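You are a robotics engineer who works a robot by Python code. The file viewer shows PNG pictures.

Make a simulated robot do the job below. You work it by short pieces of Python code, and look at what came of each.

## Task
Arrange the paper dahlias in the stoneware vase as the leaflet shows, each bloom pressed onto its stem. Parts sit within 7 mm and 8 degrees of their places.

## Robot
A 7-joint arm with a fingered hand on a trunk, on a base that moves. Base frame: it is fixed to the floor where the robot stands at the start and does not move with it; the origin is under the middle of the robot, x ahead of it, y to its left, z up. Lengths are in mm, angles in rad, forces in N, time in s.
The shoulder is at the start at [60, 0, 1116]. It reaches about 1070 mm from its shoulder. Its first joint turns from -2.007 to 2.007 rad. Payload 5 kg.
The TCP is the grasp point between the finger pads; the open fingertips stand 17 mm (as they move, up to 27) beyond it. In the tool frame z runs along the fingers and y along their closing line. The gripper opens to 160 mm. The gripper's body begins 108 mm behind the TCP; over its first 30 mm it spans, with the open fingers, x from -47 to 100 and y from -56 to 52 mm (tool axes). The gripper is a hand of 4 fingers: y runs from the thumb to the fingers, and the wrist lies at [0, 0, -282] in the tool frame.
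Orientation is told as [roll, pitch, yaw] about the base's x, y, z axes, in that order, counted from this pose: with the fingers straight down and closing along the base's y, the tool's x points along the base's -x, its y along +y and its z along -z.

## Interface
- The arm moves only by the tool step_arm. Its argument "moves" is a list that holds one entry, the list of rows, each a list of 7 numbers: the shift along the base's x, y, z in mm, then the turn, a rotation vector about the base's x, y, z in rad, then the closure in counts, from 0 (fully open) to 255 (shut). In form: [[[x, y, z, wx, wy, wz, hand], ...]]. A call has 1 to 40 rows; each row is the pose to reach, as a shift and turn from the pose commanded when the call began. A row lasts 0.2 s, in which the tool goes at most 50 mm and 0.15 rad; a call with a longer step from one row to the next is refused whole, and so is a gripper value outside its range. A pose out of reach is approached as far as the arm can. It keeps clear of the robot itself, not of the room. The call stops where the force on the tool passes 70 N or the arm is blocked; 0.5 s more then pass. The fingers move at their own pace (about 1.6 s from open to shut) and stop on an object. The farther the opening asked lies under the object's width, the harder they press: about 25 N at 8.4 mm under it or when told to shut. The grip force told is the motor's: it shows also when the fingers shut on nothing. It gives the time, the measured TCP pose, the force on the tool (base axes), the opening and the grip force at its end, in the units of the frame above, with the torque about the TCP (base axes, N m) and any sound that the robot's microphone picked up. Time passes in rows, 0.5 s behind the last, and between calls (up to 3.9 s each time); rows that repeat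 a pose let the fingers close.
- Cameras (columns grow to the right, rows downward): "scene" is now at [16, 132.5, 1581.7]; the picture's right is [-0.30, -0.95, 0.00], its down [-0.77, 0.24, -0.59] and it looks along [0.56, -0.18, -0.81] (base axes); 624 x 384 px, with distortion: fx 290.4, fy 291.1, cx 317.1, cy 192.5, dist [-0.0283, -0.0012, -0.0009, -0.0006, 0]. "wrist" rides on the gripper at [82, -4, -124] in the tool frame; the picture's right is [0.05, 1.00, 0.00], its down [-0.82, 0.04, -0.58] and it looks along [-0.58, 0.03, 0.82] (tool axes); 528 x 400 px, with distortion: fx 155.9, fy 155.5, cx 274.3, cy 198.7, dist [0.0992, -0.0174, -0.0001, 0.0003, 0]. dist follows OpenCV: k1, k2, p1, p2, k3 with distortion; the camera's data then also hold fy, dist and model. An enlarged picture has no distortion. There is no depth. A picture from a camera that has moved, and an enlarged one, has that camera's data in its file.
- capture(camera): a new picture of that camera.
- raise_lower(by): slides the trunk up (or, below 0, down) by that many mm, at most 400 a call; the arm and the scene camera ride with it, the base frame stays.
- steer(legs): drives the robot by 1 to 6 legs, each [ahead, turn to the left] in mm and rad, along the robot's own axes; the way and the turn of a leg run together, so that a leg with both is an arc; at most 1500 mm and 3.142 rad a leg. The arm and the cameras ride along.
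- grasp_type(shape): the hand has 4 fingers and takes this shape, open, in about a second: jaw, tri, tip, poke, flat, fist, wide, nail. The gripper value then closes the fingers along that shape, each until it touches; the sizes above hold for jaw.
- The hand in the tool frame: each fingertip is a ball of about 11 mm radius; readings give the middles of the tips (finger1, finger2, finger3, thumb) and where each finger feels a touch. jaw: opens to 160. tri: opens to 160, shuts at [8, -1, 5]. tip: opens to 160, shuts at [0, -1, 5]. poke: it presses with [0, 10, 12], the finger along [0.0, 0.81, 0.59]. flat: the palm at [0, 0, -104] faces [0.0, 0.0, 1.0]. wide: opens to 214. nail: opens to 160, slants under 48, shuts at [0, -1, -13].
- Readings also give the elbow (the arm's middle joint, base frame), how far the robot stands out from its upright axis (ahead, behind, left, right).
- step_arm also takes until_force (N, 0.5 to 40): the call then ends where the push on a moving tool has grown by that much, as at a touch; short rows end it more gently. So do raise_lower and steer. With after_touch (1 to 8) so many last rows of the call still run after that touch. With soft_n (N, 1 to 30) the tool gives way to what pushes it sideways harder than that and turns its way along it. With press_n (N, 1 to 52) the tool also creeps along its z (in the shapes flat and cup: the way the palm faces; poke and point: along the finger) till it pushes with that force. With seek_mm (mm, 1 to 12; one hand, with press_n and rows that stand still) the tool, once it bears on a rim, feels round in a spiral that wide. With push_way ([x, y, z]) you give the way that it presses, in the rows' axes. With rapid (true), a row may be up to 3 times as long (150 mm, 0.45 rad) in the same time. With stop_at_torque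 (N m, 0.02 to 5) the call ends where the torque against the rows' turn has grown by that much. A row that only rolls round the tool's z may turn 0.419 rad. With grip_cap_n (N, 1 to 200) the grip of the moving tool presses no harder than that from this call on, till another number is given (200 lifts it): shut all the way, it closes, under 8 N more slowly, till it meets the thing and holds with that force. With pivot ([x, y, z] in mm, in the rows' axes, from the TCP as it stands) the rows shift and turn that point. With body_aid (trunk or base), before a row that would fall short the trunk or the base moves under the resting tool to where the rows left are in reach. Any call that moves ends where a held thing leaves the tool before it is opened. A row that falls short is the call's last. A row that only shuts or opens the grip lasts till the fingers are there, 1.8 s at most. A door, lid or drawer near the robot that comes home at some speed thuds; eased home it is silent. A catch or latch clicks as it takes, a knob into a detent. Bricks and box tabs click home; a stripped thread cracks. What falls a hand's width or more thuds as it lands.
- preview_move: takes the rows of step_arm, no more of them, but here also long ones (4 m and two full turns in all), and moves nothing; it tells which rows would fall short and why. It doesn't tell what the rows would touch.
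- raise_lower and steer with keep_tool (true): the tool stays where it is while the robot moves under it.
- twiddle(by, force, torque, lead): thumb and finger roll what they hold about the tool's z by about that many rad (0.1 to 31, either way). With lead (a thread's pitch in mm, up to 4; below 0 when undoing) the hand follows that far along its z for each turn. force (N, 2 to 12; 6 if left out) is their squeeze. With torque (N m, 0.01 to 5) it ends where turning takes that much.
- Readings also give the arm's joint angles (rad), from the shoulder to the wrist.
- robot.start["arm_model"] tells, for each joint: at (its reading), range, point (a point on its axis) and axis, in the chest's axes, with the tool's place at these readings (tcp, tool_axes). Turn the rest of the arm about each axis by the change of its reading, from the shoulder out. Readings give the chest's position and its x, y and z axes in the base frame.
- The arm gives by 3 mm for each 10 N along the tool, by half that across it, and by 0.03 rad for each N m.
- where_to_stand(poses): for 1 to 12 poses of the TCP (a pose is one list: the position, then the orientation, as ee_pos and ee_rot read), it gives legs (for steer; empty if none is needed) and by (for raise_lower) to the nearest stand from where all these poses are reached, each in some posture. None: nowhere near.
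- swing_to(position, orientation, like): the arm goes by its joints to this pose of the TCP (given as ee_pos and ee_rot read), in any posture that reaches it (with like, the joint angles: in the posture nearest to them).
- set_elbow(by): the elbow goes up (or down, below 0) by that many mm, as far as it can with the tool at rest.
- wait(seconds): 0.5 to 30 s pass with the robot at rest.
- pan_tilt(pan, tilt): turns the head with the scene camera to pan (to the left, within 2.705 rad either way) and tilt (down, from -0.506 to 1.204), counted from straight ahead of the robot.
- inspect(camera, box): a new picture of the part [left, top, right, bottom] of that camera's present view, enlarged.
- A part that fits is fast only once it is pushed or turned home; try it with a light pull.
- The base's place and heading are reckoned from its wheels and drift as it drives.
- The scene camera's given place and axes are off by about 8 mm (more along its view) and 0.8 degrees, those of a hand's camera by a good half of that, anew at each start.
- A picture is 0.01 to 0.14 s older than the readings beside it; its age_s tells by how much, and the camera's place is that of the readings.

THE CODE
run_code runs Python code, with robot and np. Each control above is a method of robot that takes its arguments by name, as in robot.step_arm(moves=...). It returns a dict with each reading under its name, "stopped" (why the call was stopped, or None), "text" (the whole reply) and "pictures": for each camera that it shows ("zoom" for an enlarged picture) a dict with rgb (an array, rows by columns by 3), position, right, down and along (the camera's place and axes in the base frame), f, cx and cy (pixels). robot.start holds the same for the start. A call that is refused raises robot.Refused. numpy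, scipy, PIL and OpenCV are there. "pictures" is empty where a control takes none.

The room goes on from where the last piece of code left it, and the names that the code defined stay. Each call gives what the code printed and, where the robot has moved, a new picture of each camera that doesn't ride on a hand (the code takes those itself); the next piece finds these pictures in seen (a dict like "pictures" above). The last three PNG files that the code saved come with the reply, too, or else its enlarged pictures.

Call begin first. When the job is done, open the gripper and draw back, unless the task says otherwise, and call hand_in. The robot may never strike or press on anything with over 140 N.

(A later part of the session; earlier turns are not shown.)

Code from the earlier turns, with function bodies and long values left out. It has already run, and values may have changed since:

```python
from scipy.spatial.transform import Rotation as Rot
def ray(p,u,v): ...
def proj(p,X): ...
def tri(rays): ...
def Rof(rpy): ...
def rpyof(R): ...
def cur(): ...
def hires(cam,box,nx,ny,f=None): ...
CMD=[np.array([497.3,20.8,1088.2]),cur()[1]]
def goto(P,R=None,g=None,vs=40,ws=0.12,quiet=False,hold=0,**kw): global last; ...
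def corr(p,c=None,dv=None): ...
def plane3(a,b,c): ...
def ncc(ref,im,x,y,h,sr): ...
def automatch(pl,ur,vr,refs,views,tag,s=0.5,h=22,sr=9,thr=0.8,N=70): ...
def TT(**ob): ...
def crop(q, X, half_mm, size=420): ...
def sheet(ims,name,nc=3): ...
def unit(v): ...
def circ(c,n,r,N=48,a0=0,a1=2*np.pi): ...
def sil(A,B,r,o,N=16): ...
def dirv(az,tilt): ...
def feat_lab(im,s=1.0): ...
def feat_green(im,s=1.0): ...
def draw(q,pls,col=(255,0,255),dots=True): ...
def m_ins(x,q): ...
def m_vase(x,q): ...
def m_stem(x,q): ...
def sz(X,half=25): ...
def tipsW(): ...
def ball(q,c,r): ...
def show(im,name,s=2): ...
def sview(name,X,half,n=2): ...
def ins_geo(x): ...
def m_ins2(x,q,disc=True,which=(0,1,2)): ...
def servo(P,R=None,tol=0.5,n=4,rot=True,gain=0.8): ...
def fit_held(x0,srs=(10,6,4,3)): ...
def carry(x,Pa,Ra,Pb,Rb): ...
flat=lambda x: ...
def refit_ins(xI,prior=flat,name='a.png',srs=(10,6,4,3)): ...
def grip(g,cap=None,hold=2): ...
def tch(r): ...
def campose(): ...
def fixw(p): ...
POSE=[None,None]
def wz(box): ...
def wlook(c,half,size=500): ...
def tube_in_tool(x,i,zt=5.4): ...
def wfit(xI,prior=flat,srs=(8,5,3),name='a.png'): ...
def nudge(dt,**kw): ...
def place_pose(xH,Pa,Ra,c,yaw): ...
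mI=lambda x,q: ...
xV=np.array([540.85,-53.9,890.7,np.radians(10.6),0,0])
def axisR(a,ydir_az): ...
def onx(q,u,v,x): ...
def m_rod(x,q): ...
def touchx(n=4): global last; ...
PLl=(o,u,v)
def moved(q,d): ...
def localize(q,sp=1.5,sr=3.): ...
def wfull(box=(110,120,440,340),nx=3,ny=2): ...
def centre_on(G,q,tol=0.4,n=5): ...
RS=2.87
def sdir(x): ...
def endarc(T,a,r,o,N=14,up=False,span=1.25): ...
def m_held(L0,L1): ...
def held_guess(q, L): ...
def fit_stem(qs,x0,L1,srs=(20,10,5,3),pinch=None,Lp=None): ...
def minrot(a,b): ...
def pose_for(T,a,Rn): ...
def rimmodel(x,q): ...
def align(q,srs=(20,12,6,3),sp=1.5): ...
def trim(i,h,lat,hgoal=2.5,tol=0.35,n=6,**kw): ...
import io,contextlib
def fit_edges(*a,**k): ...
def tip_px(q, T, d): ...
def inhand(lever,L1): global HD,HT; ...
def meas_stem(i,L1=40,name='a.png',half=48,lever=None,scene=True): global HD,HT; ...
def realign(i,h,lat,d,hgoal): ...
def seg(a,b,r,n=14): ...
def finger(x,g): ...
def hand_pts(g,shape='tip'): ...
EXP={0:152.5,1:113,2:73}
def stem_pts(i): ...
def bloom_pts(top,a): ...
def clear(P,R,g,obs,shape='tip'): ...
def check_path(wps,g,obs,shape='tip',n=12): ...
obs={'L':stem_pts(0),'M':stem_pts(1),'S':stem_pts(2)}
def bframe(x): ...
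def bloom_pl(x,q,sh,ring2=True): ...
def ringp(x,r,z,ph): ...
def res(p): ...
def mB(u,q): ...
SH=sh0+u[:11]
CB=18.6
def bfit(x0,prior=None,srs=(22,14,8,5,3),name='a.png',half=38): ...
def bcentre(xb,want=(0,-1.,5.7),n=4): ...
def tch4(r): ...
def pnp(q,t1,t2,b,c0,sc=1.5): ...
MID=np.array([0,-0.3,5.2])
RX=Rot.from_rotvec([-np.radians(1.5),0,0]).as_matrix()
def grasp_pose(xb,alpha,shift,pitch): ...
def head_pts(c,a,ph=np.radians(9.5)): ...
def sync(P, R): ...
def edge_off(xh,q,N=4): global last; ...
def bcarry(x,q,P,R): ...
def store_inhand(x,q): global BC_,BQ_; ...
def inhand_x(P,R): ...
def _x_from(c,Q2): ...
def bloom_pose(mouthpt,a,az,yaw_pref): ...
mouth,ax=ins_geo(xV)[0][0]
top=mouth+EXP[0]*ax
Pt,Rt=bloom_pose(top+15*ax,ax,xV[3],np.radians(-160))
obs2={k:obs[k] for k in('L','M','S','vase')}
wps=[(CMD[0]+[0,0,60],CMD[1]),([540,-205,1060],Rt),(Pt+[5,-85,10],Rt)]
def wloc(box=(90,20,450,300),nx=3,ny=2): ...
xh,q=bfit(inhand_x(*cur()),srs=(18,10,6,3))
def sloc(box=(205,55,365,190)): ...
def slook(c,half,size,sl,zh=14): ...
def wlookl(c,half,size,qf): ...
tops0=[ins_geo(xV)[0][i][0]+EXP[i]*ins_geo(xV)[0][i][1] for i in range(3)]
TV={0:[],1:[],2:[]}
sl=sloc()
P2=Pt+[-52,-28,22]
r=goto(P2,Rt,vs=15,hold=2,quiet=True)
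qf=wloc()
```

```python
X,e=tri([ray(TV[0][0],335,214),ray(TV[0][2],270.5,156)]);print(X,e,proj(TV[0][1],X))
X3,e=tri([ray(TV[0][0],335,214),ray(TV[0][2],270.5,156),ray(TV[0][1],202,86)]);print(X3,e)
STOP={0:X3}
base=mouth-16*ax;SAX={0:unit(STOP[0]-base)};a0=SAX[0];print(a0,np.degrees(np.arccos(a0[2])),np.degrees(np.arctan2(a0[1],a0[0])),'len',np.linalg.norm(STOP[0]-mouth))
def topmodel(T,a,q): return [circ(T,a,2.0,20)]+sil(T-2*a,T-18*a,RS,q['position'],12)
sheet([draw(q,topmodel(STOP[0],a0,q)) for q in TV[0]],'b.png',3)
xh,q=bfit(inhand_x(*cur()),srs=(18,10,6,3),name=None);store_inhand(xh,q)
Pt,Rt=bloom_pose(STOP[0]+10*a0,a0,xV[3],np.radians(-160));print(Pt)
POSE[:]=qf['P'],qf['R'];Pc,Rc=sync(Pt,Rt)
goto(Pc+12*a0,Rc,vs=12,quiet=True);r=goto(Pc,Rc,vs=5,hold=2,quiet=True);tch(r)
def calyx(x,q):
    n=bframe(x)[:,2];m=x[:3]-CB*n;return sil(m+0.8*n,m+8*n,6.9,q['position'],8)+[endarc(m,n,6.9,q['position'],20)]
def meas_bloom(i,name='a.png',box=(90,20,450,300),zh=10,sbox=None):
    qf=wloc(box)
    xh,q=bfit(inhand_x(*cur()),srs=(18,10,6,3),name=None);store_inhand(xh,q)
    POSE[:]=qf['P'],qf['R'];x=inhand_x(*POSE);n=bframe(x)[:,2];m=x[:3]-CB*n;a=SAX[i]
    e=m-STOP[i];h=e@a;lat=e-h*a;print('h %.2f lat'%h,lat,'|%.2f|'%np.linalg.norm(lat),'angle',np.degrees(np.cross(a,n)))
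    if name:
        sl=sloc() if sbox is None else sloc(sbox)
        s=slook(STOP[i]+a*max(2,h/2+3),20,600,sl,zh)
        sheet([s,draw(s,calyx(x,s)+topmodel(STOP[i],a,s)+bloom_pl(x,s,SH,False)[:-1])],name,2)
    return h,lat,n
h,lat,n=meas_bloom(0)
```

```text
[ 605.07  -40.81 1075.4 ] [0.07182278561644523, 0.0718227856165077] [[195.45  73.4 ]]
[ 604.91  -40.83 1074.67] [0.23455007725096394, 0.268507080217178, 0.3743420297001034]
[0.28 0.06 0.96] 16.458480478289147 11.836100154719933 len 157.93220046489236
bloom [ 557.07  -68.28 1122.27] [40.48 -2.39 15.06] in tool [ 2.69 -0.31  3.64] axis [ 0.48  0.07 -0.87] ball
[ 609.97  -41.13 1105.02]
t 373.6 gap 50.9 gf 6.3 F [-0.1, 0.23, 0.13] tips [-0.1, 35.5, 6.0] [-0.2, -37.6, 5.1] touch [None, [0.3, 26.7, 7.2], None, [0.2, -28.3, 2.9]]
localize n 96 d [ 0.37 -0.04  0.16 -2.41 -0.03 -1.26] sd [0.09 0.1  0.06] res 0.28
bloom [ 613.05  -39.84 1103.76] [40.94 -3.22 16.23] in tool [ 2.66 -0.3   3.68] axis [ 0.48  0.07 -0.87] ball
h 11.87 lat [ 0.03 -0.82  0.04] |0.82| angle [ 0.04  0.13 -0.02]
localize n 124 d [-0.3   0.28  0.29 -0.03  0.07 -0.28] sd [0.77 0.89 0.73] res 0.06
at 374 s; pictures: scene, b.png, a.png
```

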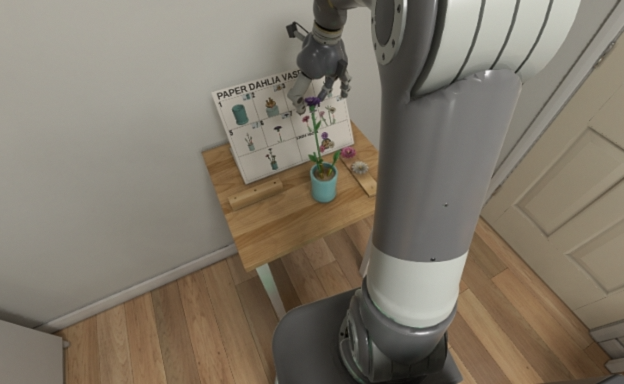

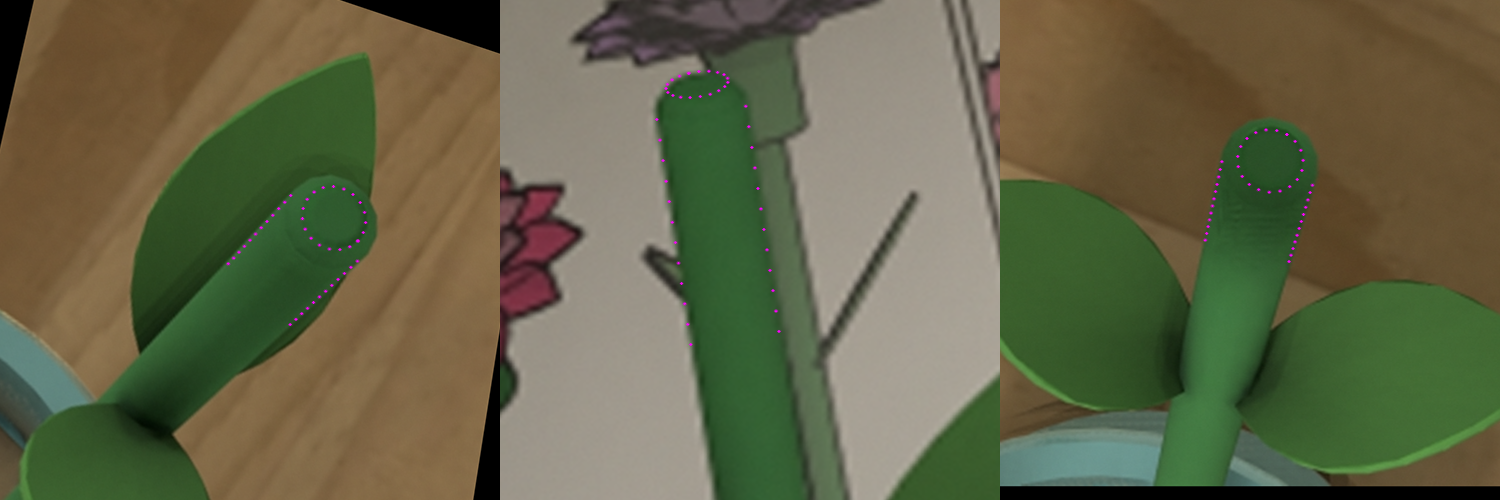

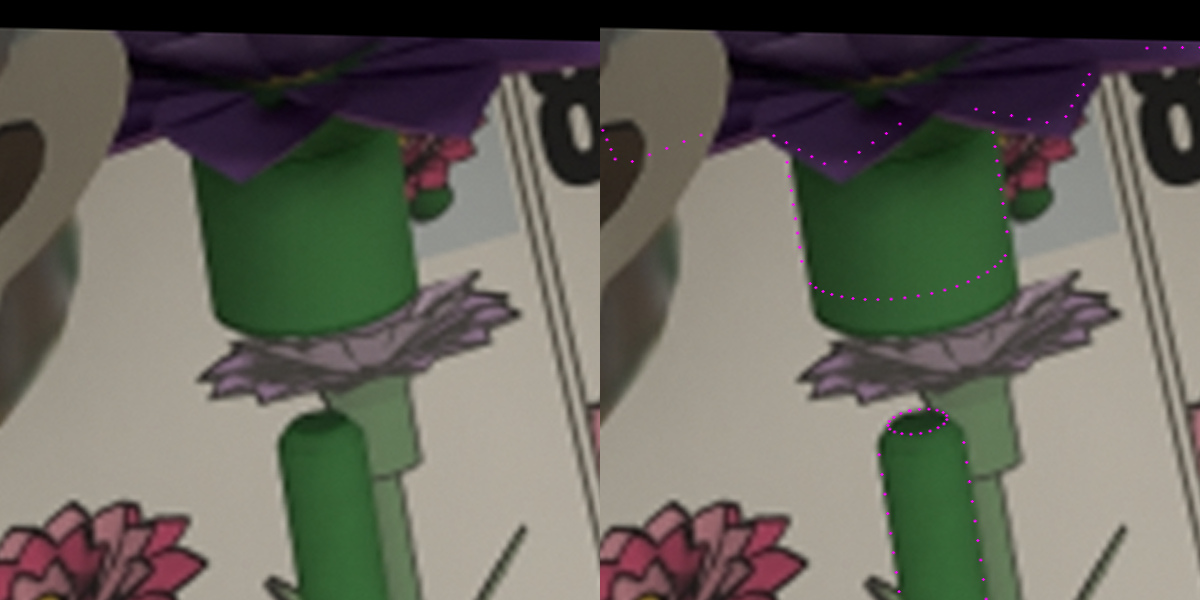

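```python
SH=SH*1.01;CB=20.0
def scene_lat(i,x,sbox=None,zh=9,name='a.png'):
    # sideways offset of the sleeve against the stem, and gap, in the scene picture alone
    a=SAX[i];sl=sloc() if sbox is None else sloc(sbox);s=slook(STOP[i]+a*4,20,600,sl,zh)
    v=unit(STOP[i]-s['position']);e1=unit(np.cross(v,a))
    def m(u,q):
        y=x.copy();y[:3]+=u[0]*e1+u[1]*a;return calyx(y,q)+sil(STOP[i]+u[2]*e1-3*a,STOP[i]+u[2]*e1-18*a,RS,q['position'],12)
    u=fit_edges([s],m,np.zeros(3),srs=(16,10,5,3),feat=feat_green,mingrad=0.8)
    n=bframe(x)[:,2];mm=x[:3]-CB*n+u[0]*e1+u[1]*a-(STOP[i]+u[2]*e1)
    print('scene: sleeve shift',u[:2],'stem shift %.2f'%u[2],'side offset %.2f'%(mm@e1),'gap %.2f'%(mm@a),'e1',e1)
    if name: sheet([s,draw(s,m(u,s)+[circ(STOP[i]+u[2]*e1,a,2,16)])],name,2)
    return mm@e1,e1,mm@a
def bmeas(i,**k):
    h,lat,n=meas_bloom(i,name=None,**{a:b for a,b in k.items() if a=='box'})
    s,e1,g=scene_lat(i,inhand_x(*POSE),**{a:b for a,b in k.items() if a!='box'})
    lat=lat+e1*(s-lat@e1)*0.8;print(' -> lat',lat,'|%.2f|'%np.linalg.norm(lat));return (h+g)/2,lat
_loc=localize
def localize(*a,**k):
    with contextlib.redirect_stdout(io.StringIO()): return _loc(*a,**k)
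h,lat=bmeas(0)
for k in range(5):
    goto(CMD[0]-0.85*lat-(h-2.5)*a0*(1 if abs(h-2.5)>1 else 0),vs=4,hold=2,quiet=True);h,lat=bmeas(0)
    if np.linalg.norm(lat)<0.45:break
```

```text
bloom [ 612.62  -40.06 1102.4 ] [40.94 -3.21 16.23] in tool [ 1.88 -0.29  4.91] axis [ 0.48  0.07 -0.87] ball
h 9.03 lat [-0.   -0.95  0.06] |0.95| angle [ 0.04  0.13 -0.02]
scene: sleeve shift [0.27 0.12] stem shift 0.13 side offset 1.07 gap 9.15 e1 [-0.19 -0.98  0.11]
 -> lat [-0.03 -1.06  0.07] |1.06|
bloom [ 609.5   -39.17 1095.94] [40.94 -3.33 16.16] in tool [ 1.88 -0.3   4.88] axis [ 0.48  0.06 -0.87] ball
h 1.26 lat [-1.09  0.59  0.28] |1.27| angle [ 0.03  0.03 -0.01]
scene: sleeve shift [0.23 0.21] stem shift 0.14 side offset -0.25 gap 1.47 e1 [-0.19 -0.98  0.11]
 -> lat [-1.1   0.52  0.29] |1.25|
bloom [ 611.49  -39.89 1094.61] [40.95 -3.2  16.1 ] in tool [ 1.89 -0.3   4.88] axis [ 0.48  0.07 -0.87] ball
h 1.60 lat [ 0.65  0.1  -0.19] |0.69| angle [ 0.11  0.07 -0.04]
scene: sleeve shift [0.25 0.19] stem shift 0.15 side offset -0.14 gap 1.79 e1 [-0.19 -0.98  0.11]
 -> lat [ 0.63  0.02 -0.18] |0.66|
bloom [ 609.88  -38.84 1096.59] [40.9  -3.23 16.23] in tool [ 1.87 -0.29  4.9 ] axis [ 0.48  0.07 -0.87] ball
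h 2.32 lat [-0.72  0.42  0.18] |0.86| angle [ 0.05  0.09 -0.02]
scene: sleeve shift [0.24 0.19] stem shift 0.13 side offset -0.15 gap 2.52 e1 [-0.19 -0.98  0.11]
 -> lat [-0.74  0.34  0.19] |0.84|
bloom [ 611.41  -40.24 1095.63] [40.93 -3.18 16.17] in tool [ 1.89 -0.29  4.87] axis [ 0.48  0.07 -0.87] ball
h 2.29 lat [ 0.48 -0.62 -0.1 ] |0.79| angle [ 0.09  0.05 -0.03]
scene: sleeve shift [0.12 0.12] stem shift 0.14 side offset 0.48 gap 2.41 e1 [-0.19 -0.98  0.11]
 -> lat [ 0.48 -0.6  -0.1 ] |0.78|
bloom [ 611.41  -40.24 1095.57] [40.92 -3.18 16.24] in tool [ 1.89 -0.29  4.87] axis [ 0.48  0.07 -0.87] ball
h 2.14 lat [ 0.5  -0.72 -0.1 ] |0.88| angle [ 0.1   0.11 -0.04]
scene: sleeve shift [0.27 0.15] stem shift 0.13 side offset 0.74 gap 2.29 e1 [-0.19 -0.98  0.11]
 -> lat [ 0.48 -0.83 -0.09] |0.96|
at 377 s; pictures: scene, a.png
```

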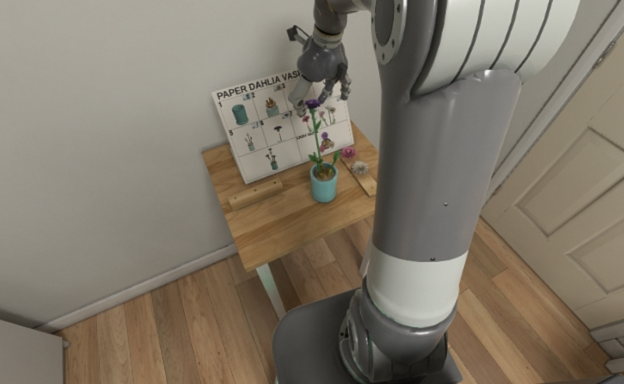

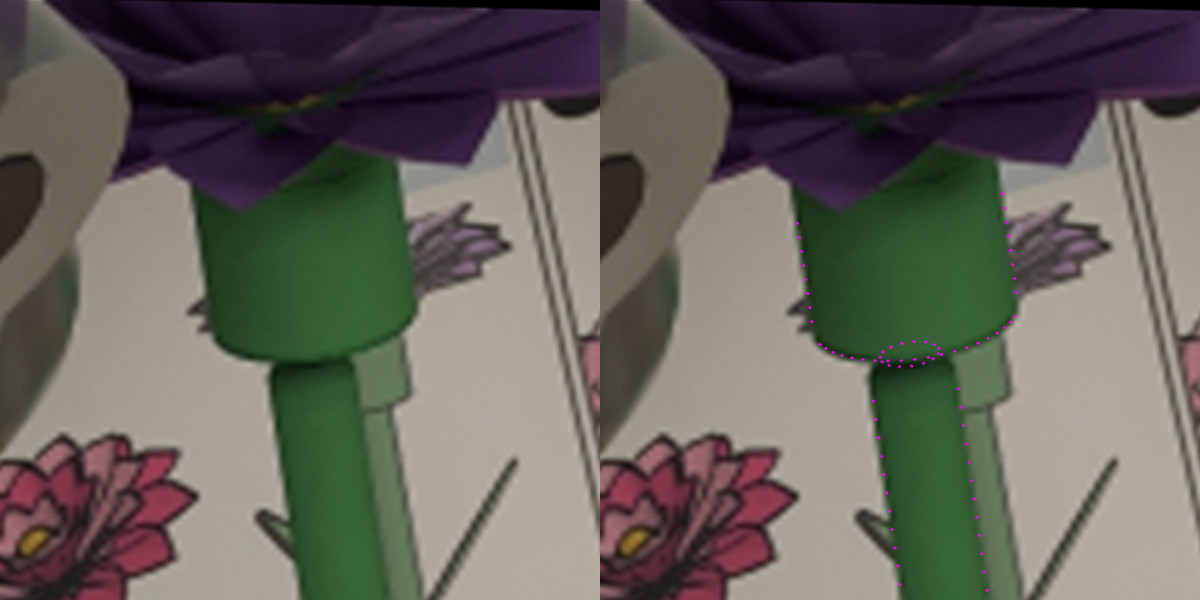

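```python
def btrim(i,h,lat,tol=0.55,n=8,hg=2.5,**k):
    for j in range(n):
        if np.linalg.norm(lat)<tol and h<hg+1.6:break
        goto(CMD[0]-0.5*lat-(h-hg)*SAX[i]*(1 if abs(h-hg)>1.2 else 0),vs=4,hold=2,quiet=True)
        with contextlib.redirect_stdout(io.StringIO()): h,lat=bmeas(i,**k)
        print('h %.2f'%h,lat,'|%.2f|'%np.linalg.norm(lat))
    return h,lat
h,lat=btrim(0,h,lat)
if np.linalg.norm(lat)<0.7:
    r=goto(CMD[0]-(h+5)*a0,vs=1,until_force=1.5,hold=1);tch(r)
    h,lat=bmeas(0)
```

```text
h 2.24 [ 0.88  0.11 -0.26] |0.93|
h 1.72 [-0.08 -0.46  0.05] |0.47|
pos [606.7, -40.4, 1095.0] rot [-0.022, 0.232, -2.644] F [0.3, -0.7, -0.2] T [-0.02, -0.01, 0.02] gap 50.9 gf 6.3 stop None
   err [ 0.58  2.09 -1.17] mrad [ 9.08 -0.93  0.32] q [0.19, 0.216, 0.04, 1.752, -0.15, 1.183, 0.515]
t 380.5 gap 50.9 gf 6.3 F [0.3, -0.7, -0.2] tips [-0.1, 35.5, 6.0] [-0.2, -37.6, 5.1] touch [None, [0.5, 26.7, 7.0], None, [-0.5, -28.2, 3.6]]
bloom [ 609.62  -39.1  1090.18] [40.96 -3.45 16.51] in tool [ 1.87 -0.29  4.89] axis [ 0.49  0.07 -0.87] ball
h -4.20 lat [ 0.52  0.65 -0.19] |0.85| angle [-0.09  0.39  0.  ]
scene: sleeve shift [0.2  0.19] stem shift -0.44 side offset -0.11 gap -4.01 e1 [-0.19 -0.98  0.11]
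 -> lat [ 0.42  0.15 -0.13] |0.47|
at 381 s; pictures: scene, a.png
```

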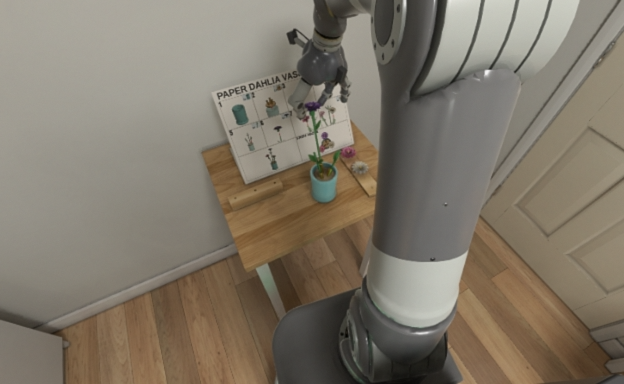

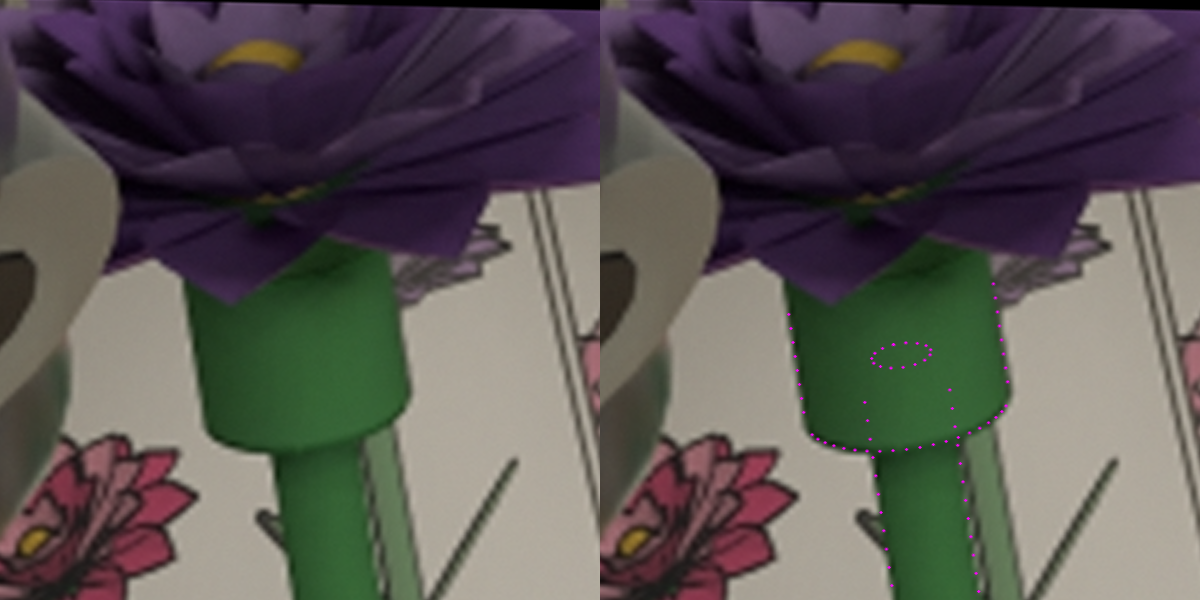

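```python
r=goto(CMD[0]-16*a0-0.3*a0*0,vs=1,until_force=2.5,hold=1);tch(r)
print([l for l in r['text'].split('\n') if 'sound' in l or 'click' in l or 'heard' in l])
h,lat=bmeas(0)
```

```text
** CMD reset; stopped in row 11: the force on the tool changed by as much as was asked; the commanded pose now lies on the row's line, as far along as the tool got
pos [604.0, -41.6, 1086.9] rot [-0.021, 0.232, -2.642] F [0.7, 0.5, 1.5] T [-0.02, 0.02, 0.01] gap 51.3 gf 6.9 stop stopped in row 11: the force on the tool changed by as much as was asked; the commanded pose now lies on the row's line, as far along as the tool got
   err [2.32 1.82 6.08] mrad [ 8.23 -1.39  2.09] q [0.19, 0.216, 0.04, 1.775, -0.14, 1.155, 0.517]
t 383.3 gap 51.3 gf 6.9 F [0.7, 0.5, 1.5] tips [-0.1, 35.5, 6.0] [-0.2, -37.6, 5.1] touch [None, [-0.5, 26.5, 5.9], None, [0.3, -28.0, 2.0]]
['heard: snap']
bloom [ 606.76  -40.06 1082.65] [40.95 -3.55 16.62] in tool [ 2.08 -0.45  4.16] axis [ 0.49  0.07 -0.87] ball
h -12.27 lat [-0.01  0.74 -0.04] |0.74| angle [-0.24  0.49  0.04]
scene: sleeve shift [0.3  0.18] stem shift -0.66 side offset 0.24 gap -12.09 e1 [-0.19 -0.98  0.11]
 -> lat [-0.16 -0.01  0.05] |0.16|
at 383 s; pictures: scene, a.png
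```

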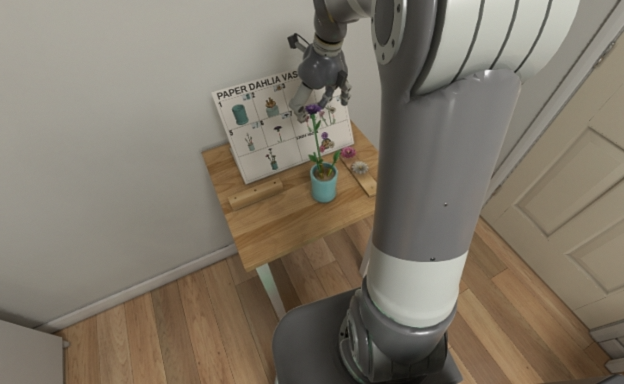

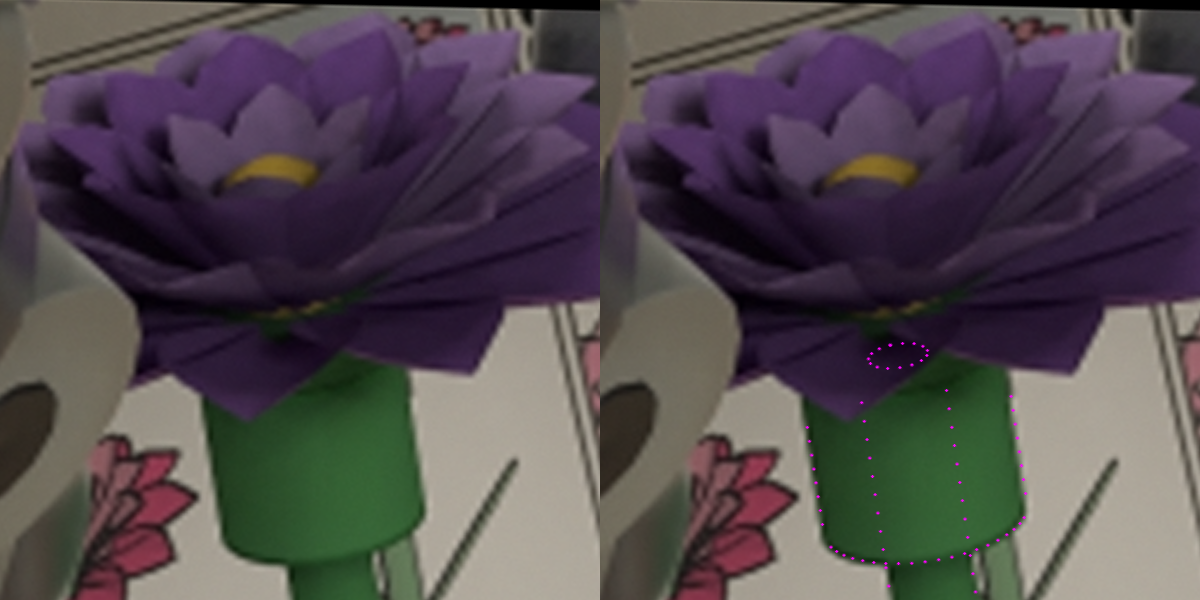

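```python
def heard(r): return [l for l in r['text'].split('\n') if 'heard' in l]
print(r['text'])
r=goto(CMD[0]-1.5*a0,vs=0.8,hold=3,quiet=True);tch(r);print(heard(r))
h,lat=bmeas(0,name=None)
def leafview(i): 
    c=STOP[i]-22*SAX[i];return crop(sz(c,18),c,42,600)
v0=leafview(0)
r=goto(CMD[0]+5.5*a0,vs=1,hold=2,quiet=True,until_force=7);tch(r);print(heard(r))
h,lat=bmeas(0,name=None)
v1=leafview(0);sheet([v0,v1],'a.png',2)
```

```text
time_s: 383.3
ee_pos: [604.0, -41.6, 1086.9]
ee_rot: [-0.021, 0.232, -2.642]
force: [0.7, 0.5, 1.5]
torque: [-0.02, 0.02, 0.01]
finger_gap: 51.3
grasp_force: 6.9
shape: tip
fingertips: [[30.3, 94.6, 4.5], [-0.1, 35.5, 6.0], [-30.8, 94.7, 4.1], [-0.2, -37.6, 5.1]]
touch: [-, [-0.5, 26.5, 5.9], -, [0.3, -28.0, 2.0]]
joint angles: [0.19, 0.216, 0.04, 1.775, -0.14, 1.155, 0.517]
elbow: [179.7, -20.2, 1483.8]
joints allow a turn about the tool's z of: [2.618, -3.665]
trunk travel left (down, up): [-724.0, 266.0]
robot x, y, heading: [-1.9, 2.1, -0.001]
stands out: [693.0, 302.0, 345.0, 345.0]
chest position: [-0.0, 0.4, 1113.6]
chest axes: [[1.0, 0.0, 0.0], [0.0, 1.0, 0.0], [0.0, 0.0, 1.0]]
head pan, tilt: [-0.307, 0.937]
heard: snap
stopped in row 11: the force on the tool changed by as much as was asked; the commanded pose now lies on the row's line, as far along as the tool got
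t 384.3 gap 51.3 gf 7.0 F [0.91, 0.4, 2.75] tips [-0.1, 35.5, 6.0] [-0.2, -37.6, 5.1] touch [None, [-0.1, 27.3, 6.2], None, [0.9, -28.2, 2.9]]
[]
bloom [ 606.61  -39.88 1082.61] [40.95 -3.54 16.53] in tool [ 2.19 -0.47  3.96] axis [ 0.49  0.07 -0.87] ball
h -12.35 lat [-0.12  0.92 -0.02] |0.93| angle [-0.23  0.39  0.04]
scene: sleeve shift [0.35 0.12] stem shift -0.75 side offset 0.21 gap -12.22 e1 [-0.19 -0.98  0.11]
 -> lat [-0.28  0.07  0.08] |0.30|
t 386.1 gap 51.2 gf 6.6 F [-0.15, 0.03, 0.06] tips [-0.1, 35.5, 6.0] [-0.7, -39.0, 3.6] touch [None, [-0.5, 26.8, 5.2], None, [1.1, -27.9, 2.0]]
[]
bloom [ 607.64  -38.67 1085.94] [40.93 -3.25 16.53] in tool [ 2.02 -0.51  4.33] axis [ 0.49  0.07 -0.87] ball
h -9.28 lat [-0.1   1.03 -0.03] |1.03| angle [ 0.04  0.4  -0.04]
scene: sleeve shift [0.28 0.22] stem shift -0.75 side offset 0.05 gap -9.07 e1 [-0.19 -0.98  0.11]
 -> lat [-0.26  0.22  0.06] |0.34|
at 386 s; pictures: scene, a.png
```

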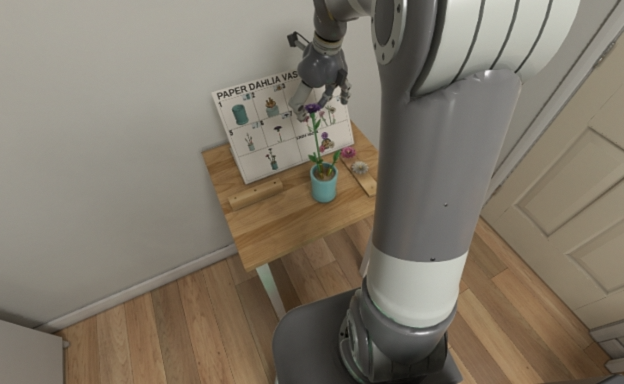

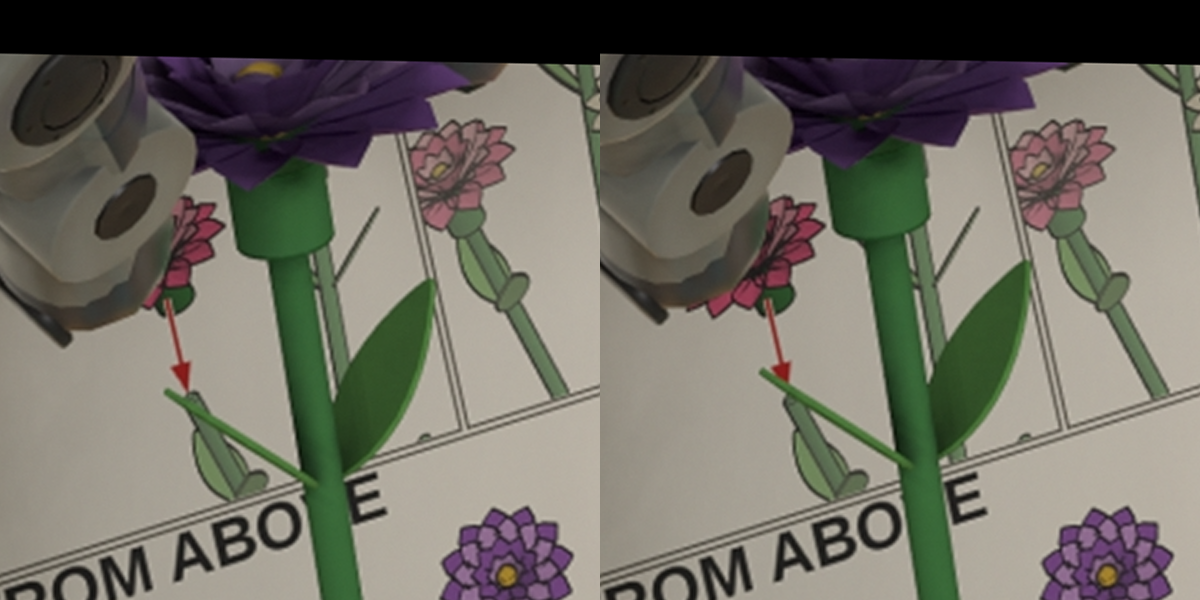

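```python
r=goto(CMD[0]-5*a0,vs=1,hold=2,quiet=True);tch(r);print(heard(r))
h,lat=bmeas(0,name=None)
r=goto(CMD[0]+0.8*a0,g=145,hold=2,quiet=True);tch(r)
r=goto(CMD[0]+45*a0,vs=8,hold=2,quiet=True,until_force=3);tch(r)
qf=wloc();xP,q=bfit(_x_from(STOP[0]+7.8*a0,minrot(np.array([0,0,1.]),a0)@Rot.from_rotvec([0,0,xV[3]]).as_matrix()),srs=(18,10,6,3))
show(sz(np.array([560,-54,1000.]),48),'b.png',2)
```

```text
t 387.8 gap 51.2 gf 6.7 F [0.39, 0.2, 1.88] tips [-0.1, 35.5, 6.0] [0.5, -37.8, 3.7] touch [None, [-0.6, 27.0, 6.5], None, [1.2, -27.7, 1.8]]
[]
bloom [ 606.95  -40.29 1082.15] [40.87 -3.13 16.42] in tool [ 2.14 -0.51  4.05] axis [ 0.49  0.07 -0.87] ball
h -12.31 lat [-0.17  0.32  0.03] |0.36| angle [ 0.17  0.3  -0.07]
scene: sleeve shift [0.32 0.21] stem shift 0.04 side offset -0.00 gap -12.10 e1 [-0.19 -0.98  0.11]
 -> lat [-0.21  0.1   0.05] |0.24|
t 389.5 gap 68.4 gf 0.1 F [-0.14, -0.07, 0.03] tips [0.3, 45.3, 5.8] [-0.4, -46.8, 3.9] touch None
t 391.9 gap 68.4 gf 0.0 F [0.1, -0.48, -0.02] tips [0.3, 45.3, 5.8] [-0.4, -46.8, 3.9] touch None
bloom [ 606.41  -39.47 1081.33] [11.12 -3.31 16.39] in tool [-19.81  -4.3   42.88] axis [ 0.49  0.07 -0.87] ball
at 392 s; pictures: scene, a.png, b.png
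```

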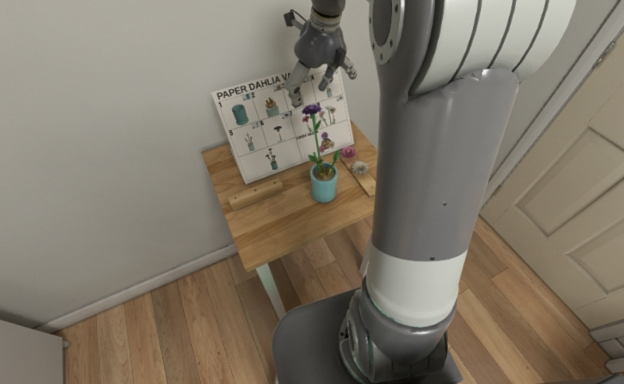

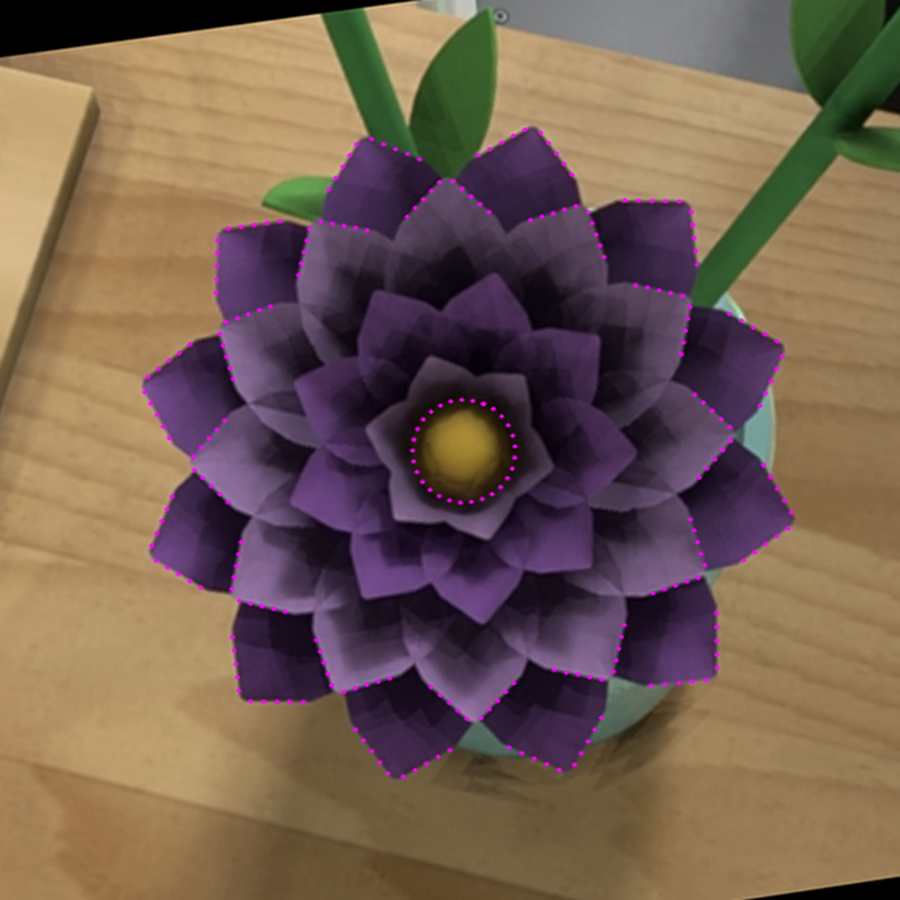

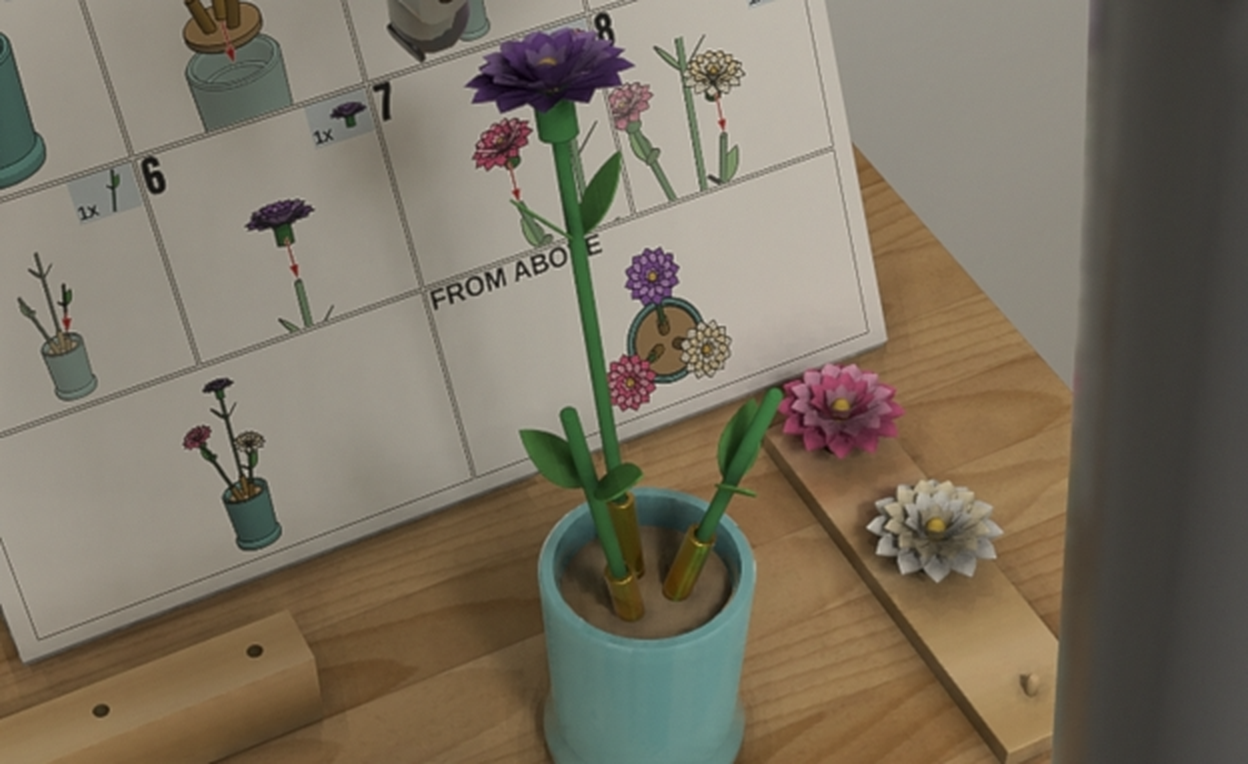

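```python
def blobs(x): 
    n=bframe(x)[:,2];return [(p,1.) for p in circ(x[:3],n,28.5,36)]+[(p,1.) for p in circ(x[:3]+7*n,n,22.5,24)]+seg(x[:3]-20*n,x[:3]+4*n,7,5)
EXP={0:158,1:118,2:78}
OB={'L':stem_pts(0),'M':stem_pts(1),'S':stem_pts(2),'purple':blobs(xP),'vase':obs['vase']}
OB['leaflet']=[(PLl[0]+PLl[1]*a+PLl[2]*b,0.) for a in np.linspace(0,420,43) for b in np.linspace(0,300,31)]
R9=Rof([0,0,np.radians(9.5)])
wps=[([590,-40,1180],Rof([0,0,np.radians(-150)])),([520,0,1180],Rof([0,0,np.radians(-70)])),([500,50,1120],R9),([545,-10,1135],R9),([490,-140,1130],R9),([500,-150,1075],R9)]
check_path(wps,130,OB)
tops0=[ins_geo(xV)[0][i][0]+EXP[i]*dirv(xV[3]+i*2*np.pi/3,np.radians(16.4)) for i in range(3)]
TV={1:[],2:[]}
for j,w_ in enumerate(wps):
    goto(*w_,g=45,quiet=True,hold=2 if j in(2,3,5) else 0,vs=30)
    if j in(2,3,5):
        qf=wloc((110,110,440,330));print(qf.get('d'))
        for i in(1,2):TV[i].append(wlookl(tops0[i]-[0,0,4],14,400,qf))
sl=sloc()
for i in(1,2):TV[i].append(slook(tops0[i]-[0,0,4],14,400,sl,9))
sheet(TV[1]+TV[2],'a.png',4)
```

```text
leg to [ 590  -40 1180] {'L': 73.1, 'M': 107.8, 'S': 152.6, 'purple': 49.0, 'vase': 214.8, 'leaflet': 154.2}
 leg to [ 520    0 1180] {'L': 86.7, 'M': 126.1, 'S': 186.2, 'purple': 72.3, 'vase': 259.9, 'leaflet': 184.4}
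 leg to [ 500   50 1120] {'L': 82.2, 'M': 63.6, 'S': 119.6, 'purple': 58.5, 'vase': 197.0, 'leaflet': 204.1}
 leg to [ 545  -10 1135] {'L': 64.3, 'M': 63.6, 'S': 114.3, 'purple': 41.4, 'vase': 197.0, 'leaflet': 238.9}
 leg to [ 490 -140 1130] {'L': 66.5, 'M': 73.9, 'S': 118.2, 'purple': 44.2, 'vase': 207.0, 'leaflet': 238.9}
 leg to [ 500 -150 1075] {'L': 64.4, 'M': 32.4, 'S': 68.4, 'purple': 52.1, 'vase': 152.4, 'leaflet': 266.6}
[-0.66 -0.33 -0.24 -0.36 -3.56 -0.3 ]
[-0.1   0.34 -0.13  0.71 -3.29 -1.16]
[-0.16  0.32 -1.27  0.94 -2.31 -1.23]
at 403 s; pictures: scene, a.png
```

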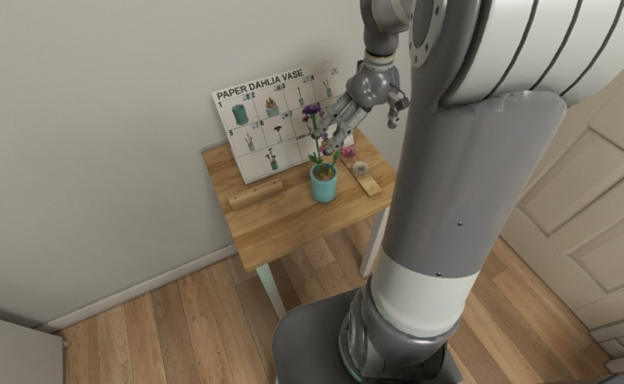

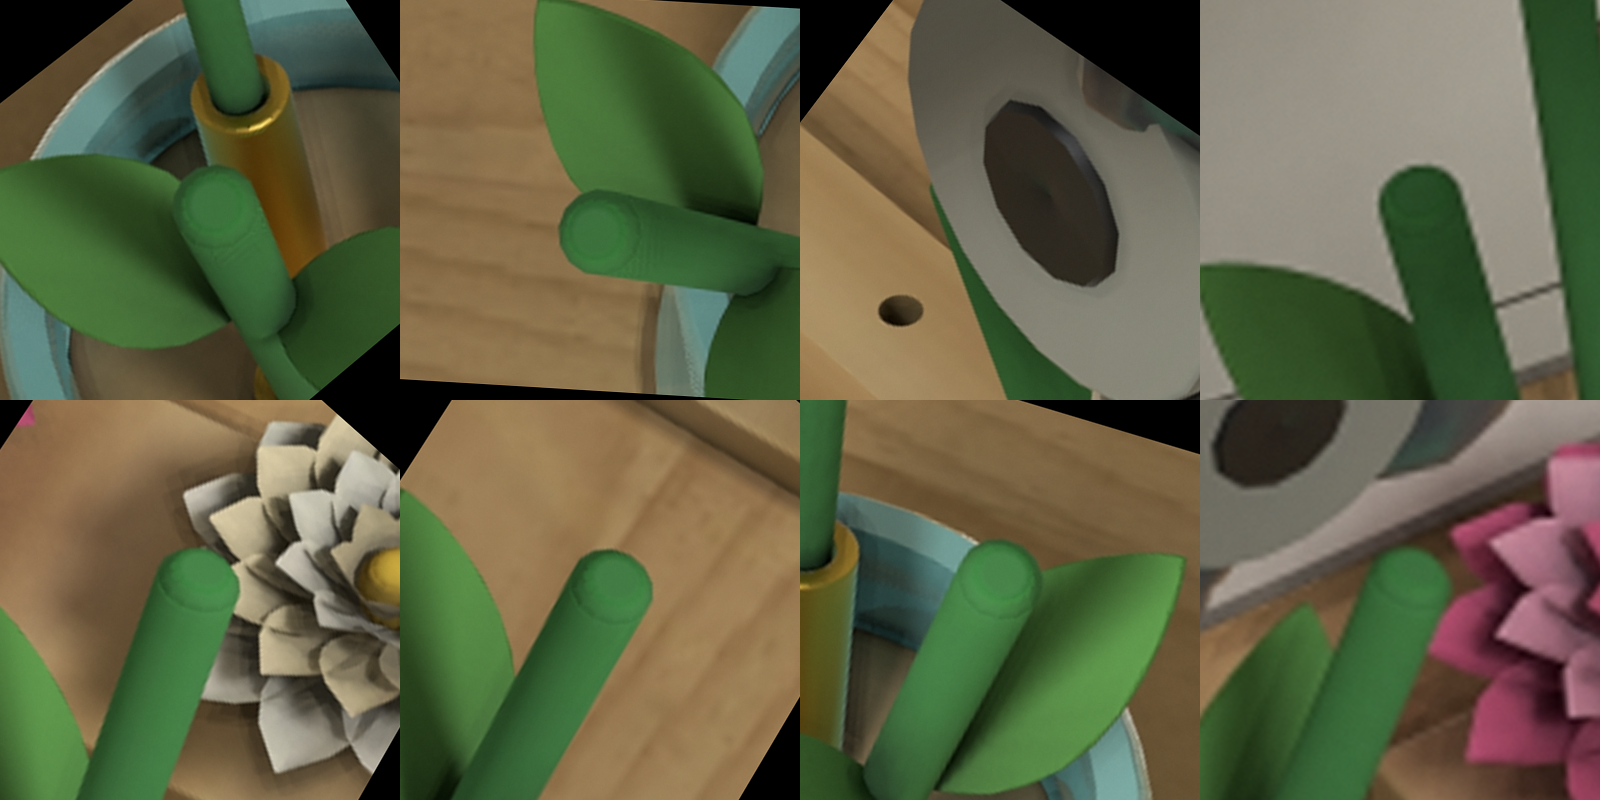

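```python
px={1:{0:(213,202),1:(193,232),3:(220,191)},2:{0:(200,170),1:(213,177),2:(201,168),3:(211,171)}}
for i in(1,2):
    X,e=tri([ray(TV[i][k],*uv) for k,uv in px[i].items()]);STOP[i]=X;m,a=ins_geo(xV)[0][i];SAX[i]=unit(X-(m-16*a))
    print(i,X,np.round(e,2),'len',np.linalg.norm(X-m).round(1),'tilt',np.degrees(np.arccos(SAX[i][2])).round(1),'az',np.degrees(np.arctan2(SAX[i][1],SAX[i][0])).round(1))
def stem_pts2(i):
    m=ins_geo(xV)[0][i][0];a=SAX[i];top=STOP[i];t=unit(np.cross([0,0,1],a))
    return seg(m,top,3,40)+seg(top-45*a,top-25*a+22*t,6)+seg(top-45*a,top-25*a-22*t,6)
OB.update(L=stem_pts2(0),M=stem_pts2(1),S=stem_pts2(2))
def pick_pose(c,yaw,pitch):
    R=Rof([0,0,yaw])@Rot.from_rotvec([0,pitch,0]).as_matrix()@RX
    return c-[0,0,EDGE]-R@MID,R
EDGE=0.8
SC=np.array([16,132.5,1581.])
def ray_clear(P,R,T):
    X,r=hand_pts(52);W=P+X@R.T;d=unit(SC-T);t=np.maximum((W-T)@d,0);return (np.linalg.norm(W-T-t[:,None]*d,axis=1)-r).min()
cPink=np.array([656.5,-182.3,834.5]);cWhite=np.array([579.4,-195,834.5])
for pitch in(-28,-14):
    for nm,c in(('pink',cPink),('white',cWhite)):
        for yw in(-155.5,-185.5,-215.5):
            P,R=pick_pose(c,np.radians(yw),np.radians(pitch));X,r=hand_pts(70);W=P+X@R.T
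            o={k:OB[k] for k in('vase','leaflet','S')}
            if nm=='pink':o['white']=obs['white']
            print(pitch,nm,yw,'axis in tool',R.T@[0,0,1],'low',(W[:,2]-r).min().round(),{k:float(v[0]) for k,v in clear(P,R,70,o).items()})
    P,R=pick_pose(cPink,np.radians(-185.5),np.radians(pitch));BC_=R.T@(cPink-P);BQ_=R.T@Rot.from_rotvec([0,0,np.radians(9.5)]).as_matrix()
    for i in(1,2):
        o={k:OB[k] for k in('L','M','S','purple')}
        if i==2:o['pink']=blobs(_x_from(STOP[1]+8*SAX[1],minrot(np.array([0,0,1.]),SAX[1])))
        del o['M' if i==1 else 'S']
        for yw in range(-335,25,30):
            P,R=bloom_pose(STOP[i]-12*SAX[i],SAX[i],xV[3],np.radians(yw));c=clear(P,R,66,o)
            print('  ',pitch,i,yw,'tilt',np.degrees(np.arccos(-R[2,2])).round(),'min',min(float(v[0]) for v in c.values()),'scene ray',ray_clear(P,R,STOP[i]-20*SAX[i]).round())
```

```text
1 [ 503.1   -13.44 1036.3 ] [0.23 0.27 0.42] len 118.3 tilt 17.0 az 134.0
2 [526.34 -94.11 997.75] [0.11 0.18 0.29 0.46] len 77.8 tilt 16.5 az -110.1
-28 pink -155.5 axis in tool [-0.47  0.02 -0.88] low 810.0 {'vase': 61.7, 'leaflet': -14.2, 'S': 103.5, 'white': 38.2}
-28 pink -185.5 axis in tool [-0.47  0.02 -0.88] low 810.0 {'vase': 92.0, 'leaflet': -15.1, 'S': 128.4, 'white': 39.9}
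-28 pink -215.5 axis in tool [-0.47  0.02 -0.88] low 810.0 {'vase': 115.6, 'leaflet': 2.7, 'S': 146.2, 'white': 15.6}
-28 white -155.5 axis in tool [-0.47  0.02 -0.88] low 810.0 {'vase': 12.0, 'leaflet': 27.9, 'S': 43.8}
-28 white -185.5 axis in tool [-0.47  0.02 -0.88] low 810.0 {'vase': 41.9, 'leaflet': 24.1, 'S': 69.4}
-28 white -215.5 axis in tool [-0.47  0.02 -0.88] low 810.0 {'vase': 69.0, 'leaflet': 61.3, 'S': 94.0}
   -28 1 -335 tilt 36.0 min 55.0 scene ray -12.0
   -28 1 -305 tilt 28.0 min 27.3 scene ray -3.0
   -28 1 -275 tilt 20.0 min 10.0 scene ray -6.0
   -28 1 -245 tilt 12.0 min 18.7 scene ray 12.0
   -28 1 -215 tilt 12.0 min 46.7 scene ray 20.0
   -28 1 -185 tilt 20.0 min 33.6 scene ray 27.0
   -28 1 -155 tilt 28.0 min -1.6 scene ray 20.0
   -28 1 -125 tilt 36.0 min -15.4 scene ray 12.0
   -28 1 -95 tilt 42.0 min -10.1 scene ray 7.0
   -28 1 -65 tilt 45.0 min 12.1 scene ray -6.0
   -28 1 -35 tilt 45.0 min 63.1 scene ray -17.0
   -28 1 -5 tilt 42.0 min 56.5 scene ray -31.0
   -28 2 -335 tilt 42.0 min -17.7 scene ray -6.0
   -28 2 -305 tilt 44.0 min 5.7 scene ray -12.0
   -28 2 -275 tilt 44.0 min 40.6 scene ray 10.0
   -28 2 -245 tilt 41.0 min 13.8 scene ray 23.0
   -28 2 -215 tilt 35.0 min -2.7 scene ray 28.0
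   -28 2 -185 tilt 27.0 min 2.9 scene ray 18.0
   -28 2 -155 tilt 19.0 min -11.5 scene ray 3.0
   -28 2 -125 tilt 12.0 min 3.0 scene ray -10.0
   -28 2 -95 tilt 13.0 min -17.4 scene ray -2.0
   -28 2 -65 tilt 21.0 min -12.2 scene ray 6.0
   -28 2 -35 tilt 29.0 min -12.1 scene ray 0.0
   -28 2 -5 tilt 37.0 min -10.5 scene ray -7.0
-14 pink -155.5 axis in tool [-0.24  0.03 -0.97] low 817.0 {'vase': 53.9, 'leaflet': -4.1, 'S': 81.5, 'white': 38.2}
-14 pink -185.5 axis in tool [-0.24  0.03 -0.97] low 817.0 {'vase': 88.2, 'leaflet': -7.2, 'S': 97.5, 'white': 39.8}
-14 pink -215.5 axis in tool [-0.24  0.03 -0.97] low 817.0 {'vase': 115.6, 'leaflet': 13.5, 'S': 113.7, 'white': 10.6}
-14 white -155.5 axis in tool [-0.24  0.03 -0.97] low 817.0 {'vase': 13.5, 'leaflet': 63.3, 'S': 39.8}
-14 white -185.5 axis in tool [-0.24  0.03 -0.97] low 817.0 {'vase': 32.7, 'leaflet': 59.8, 'S': 46.8}
-14 white -215.5 axis in tool [-0.24  0.03 -0.97] low 817.0 {'vase': 66.8, 'leaflet': 81.1, 'S': 62.8}
   -14 1 -335 tilt 24.0 min 50.1 scene ray -9.0
   -14 1 -305 tilt 18.0 min 23.5 scene ray -3.0
   -14 1 -275 tilt 11.0 min 13.1 scene ray -2.0
   -14 1 -245 tilt 4.0 min 31.0 scene ray 6.0
   -14 1 -215 tilt 6.0 min 61.5 scene ray 20.0
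   -14 1 -185 tilt 13.0 min 50.4 scene ray 27.0
   -14 1 -155 tilt 19.0 min 8.4 scene ray 20.0
   -14 1 -125 tilt 25.0 min -14.6 scene ray 12.0
   -14 1 -95 tilt 29.0 min -9.0 scene ray 0.0
   -14 1 -65 tilt 31.0 min 9.2 scene ray -13.0
   -14 1 -35 tilt 31.0 min 58.5 scene ray -13.0
   -14 1 -5 tilt 28.0 min 56.5 scene ray -15.0
   -14 2 -335 tilt 29.0 min -14.8 scene ray -4.0
   -14 2 -305 tilt 31.0 min 2.4 scene ray -6.0
   -14 2 -275 tilt 30.0 min 36.0 scene ray 10.0
   -14 2 -245 tilt 27.0 min 10.4 scene ray 23.0
   -14 2 -215 tilt 23.0 min -2.1 scene ray 28.0
   -14 2 -185 tilt 17.0 min 4.3 scene ray 18.0
   -14 2 -155 tilt 10.0 min -8.1 scene ray 3.0
   -14 2 -125 tilt 3.0 min 13.1 scene ray -14.0
   -14 2 -95 tilt 6.0 min -8.0 scene ray 9.0
   -14 2 -65 tilt 13.0 min -16.3 scene ray 22.0
   -14 2 -35 tilt 20.0 min -15.0 scene ray 7.0
   -14 2 -5 tilt 25.0 min -13.1 scene ray 14.0
at 403 s; pictures: none, as the robot has not moved
```

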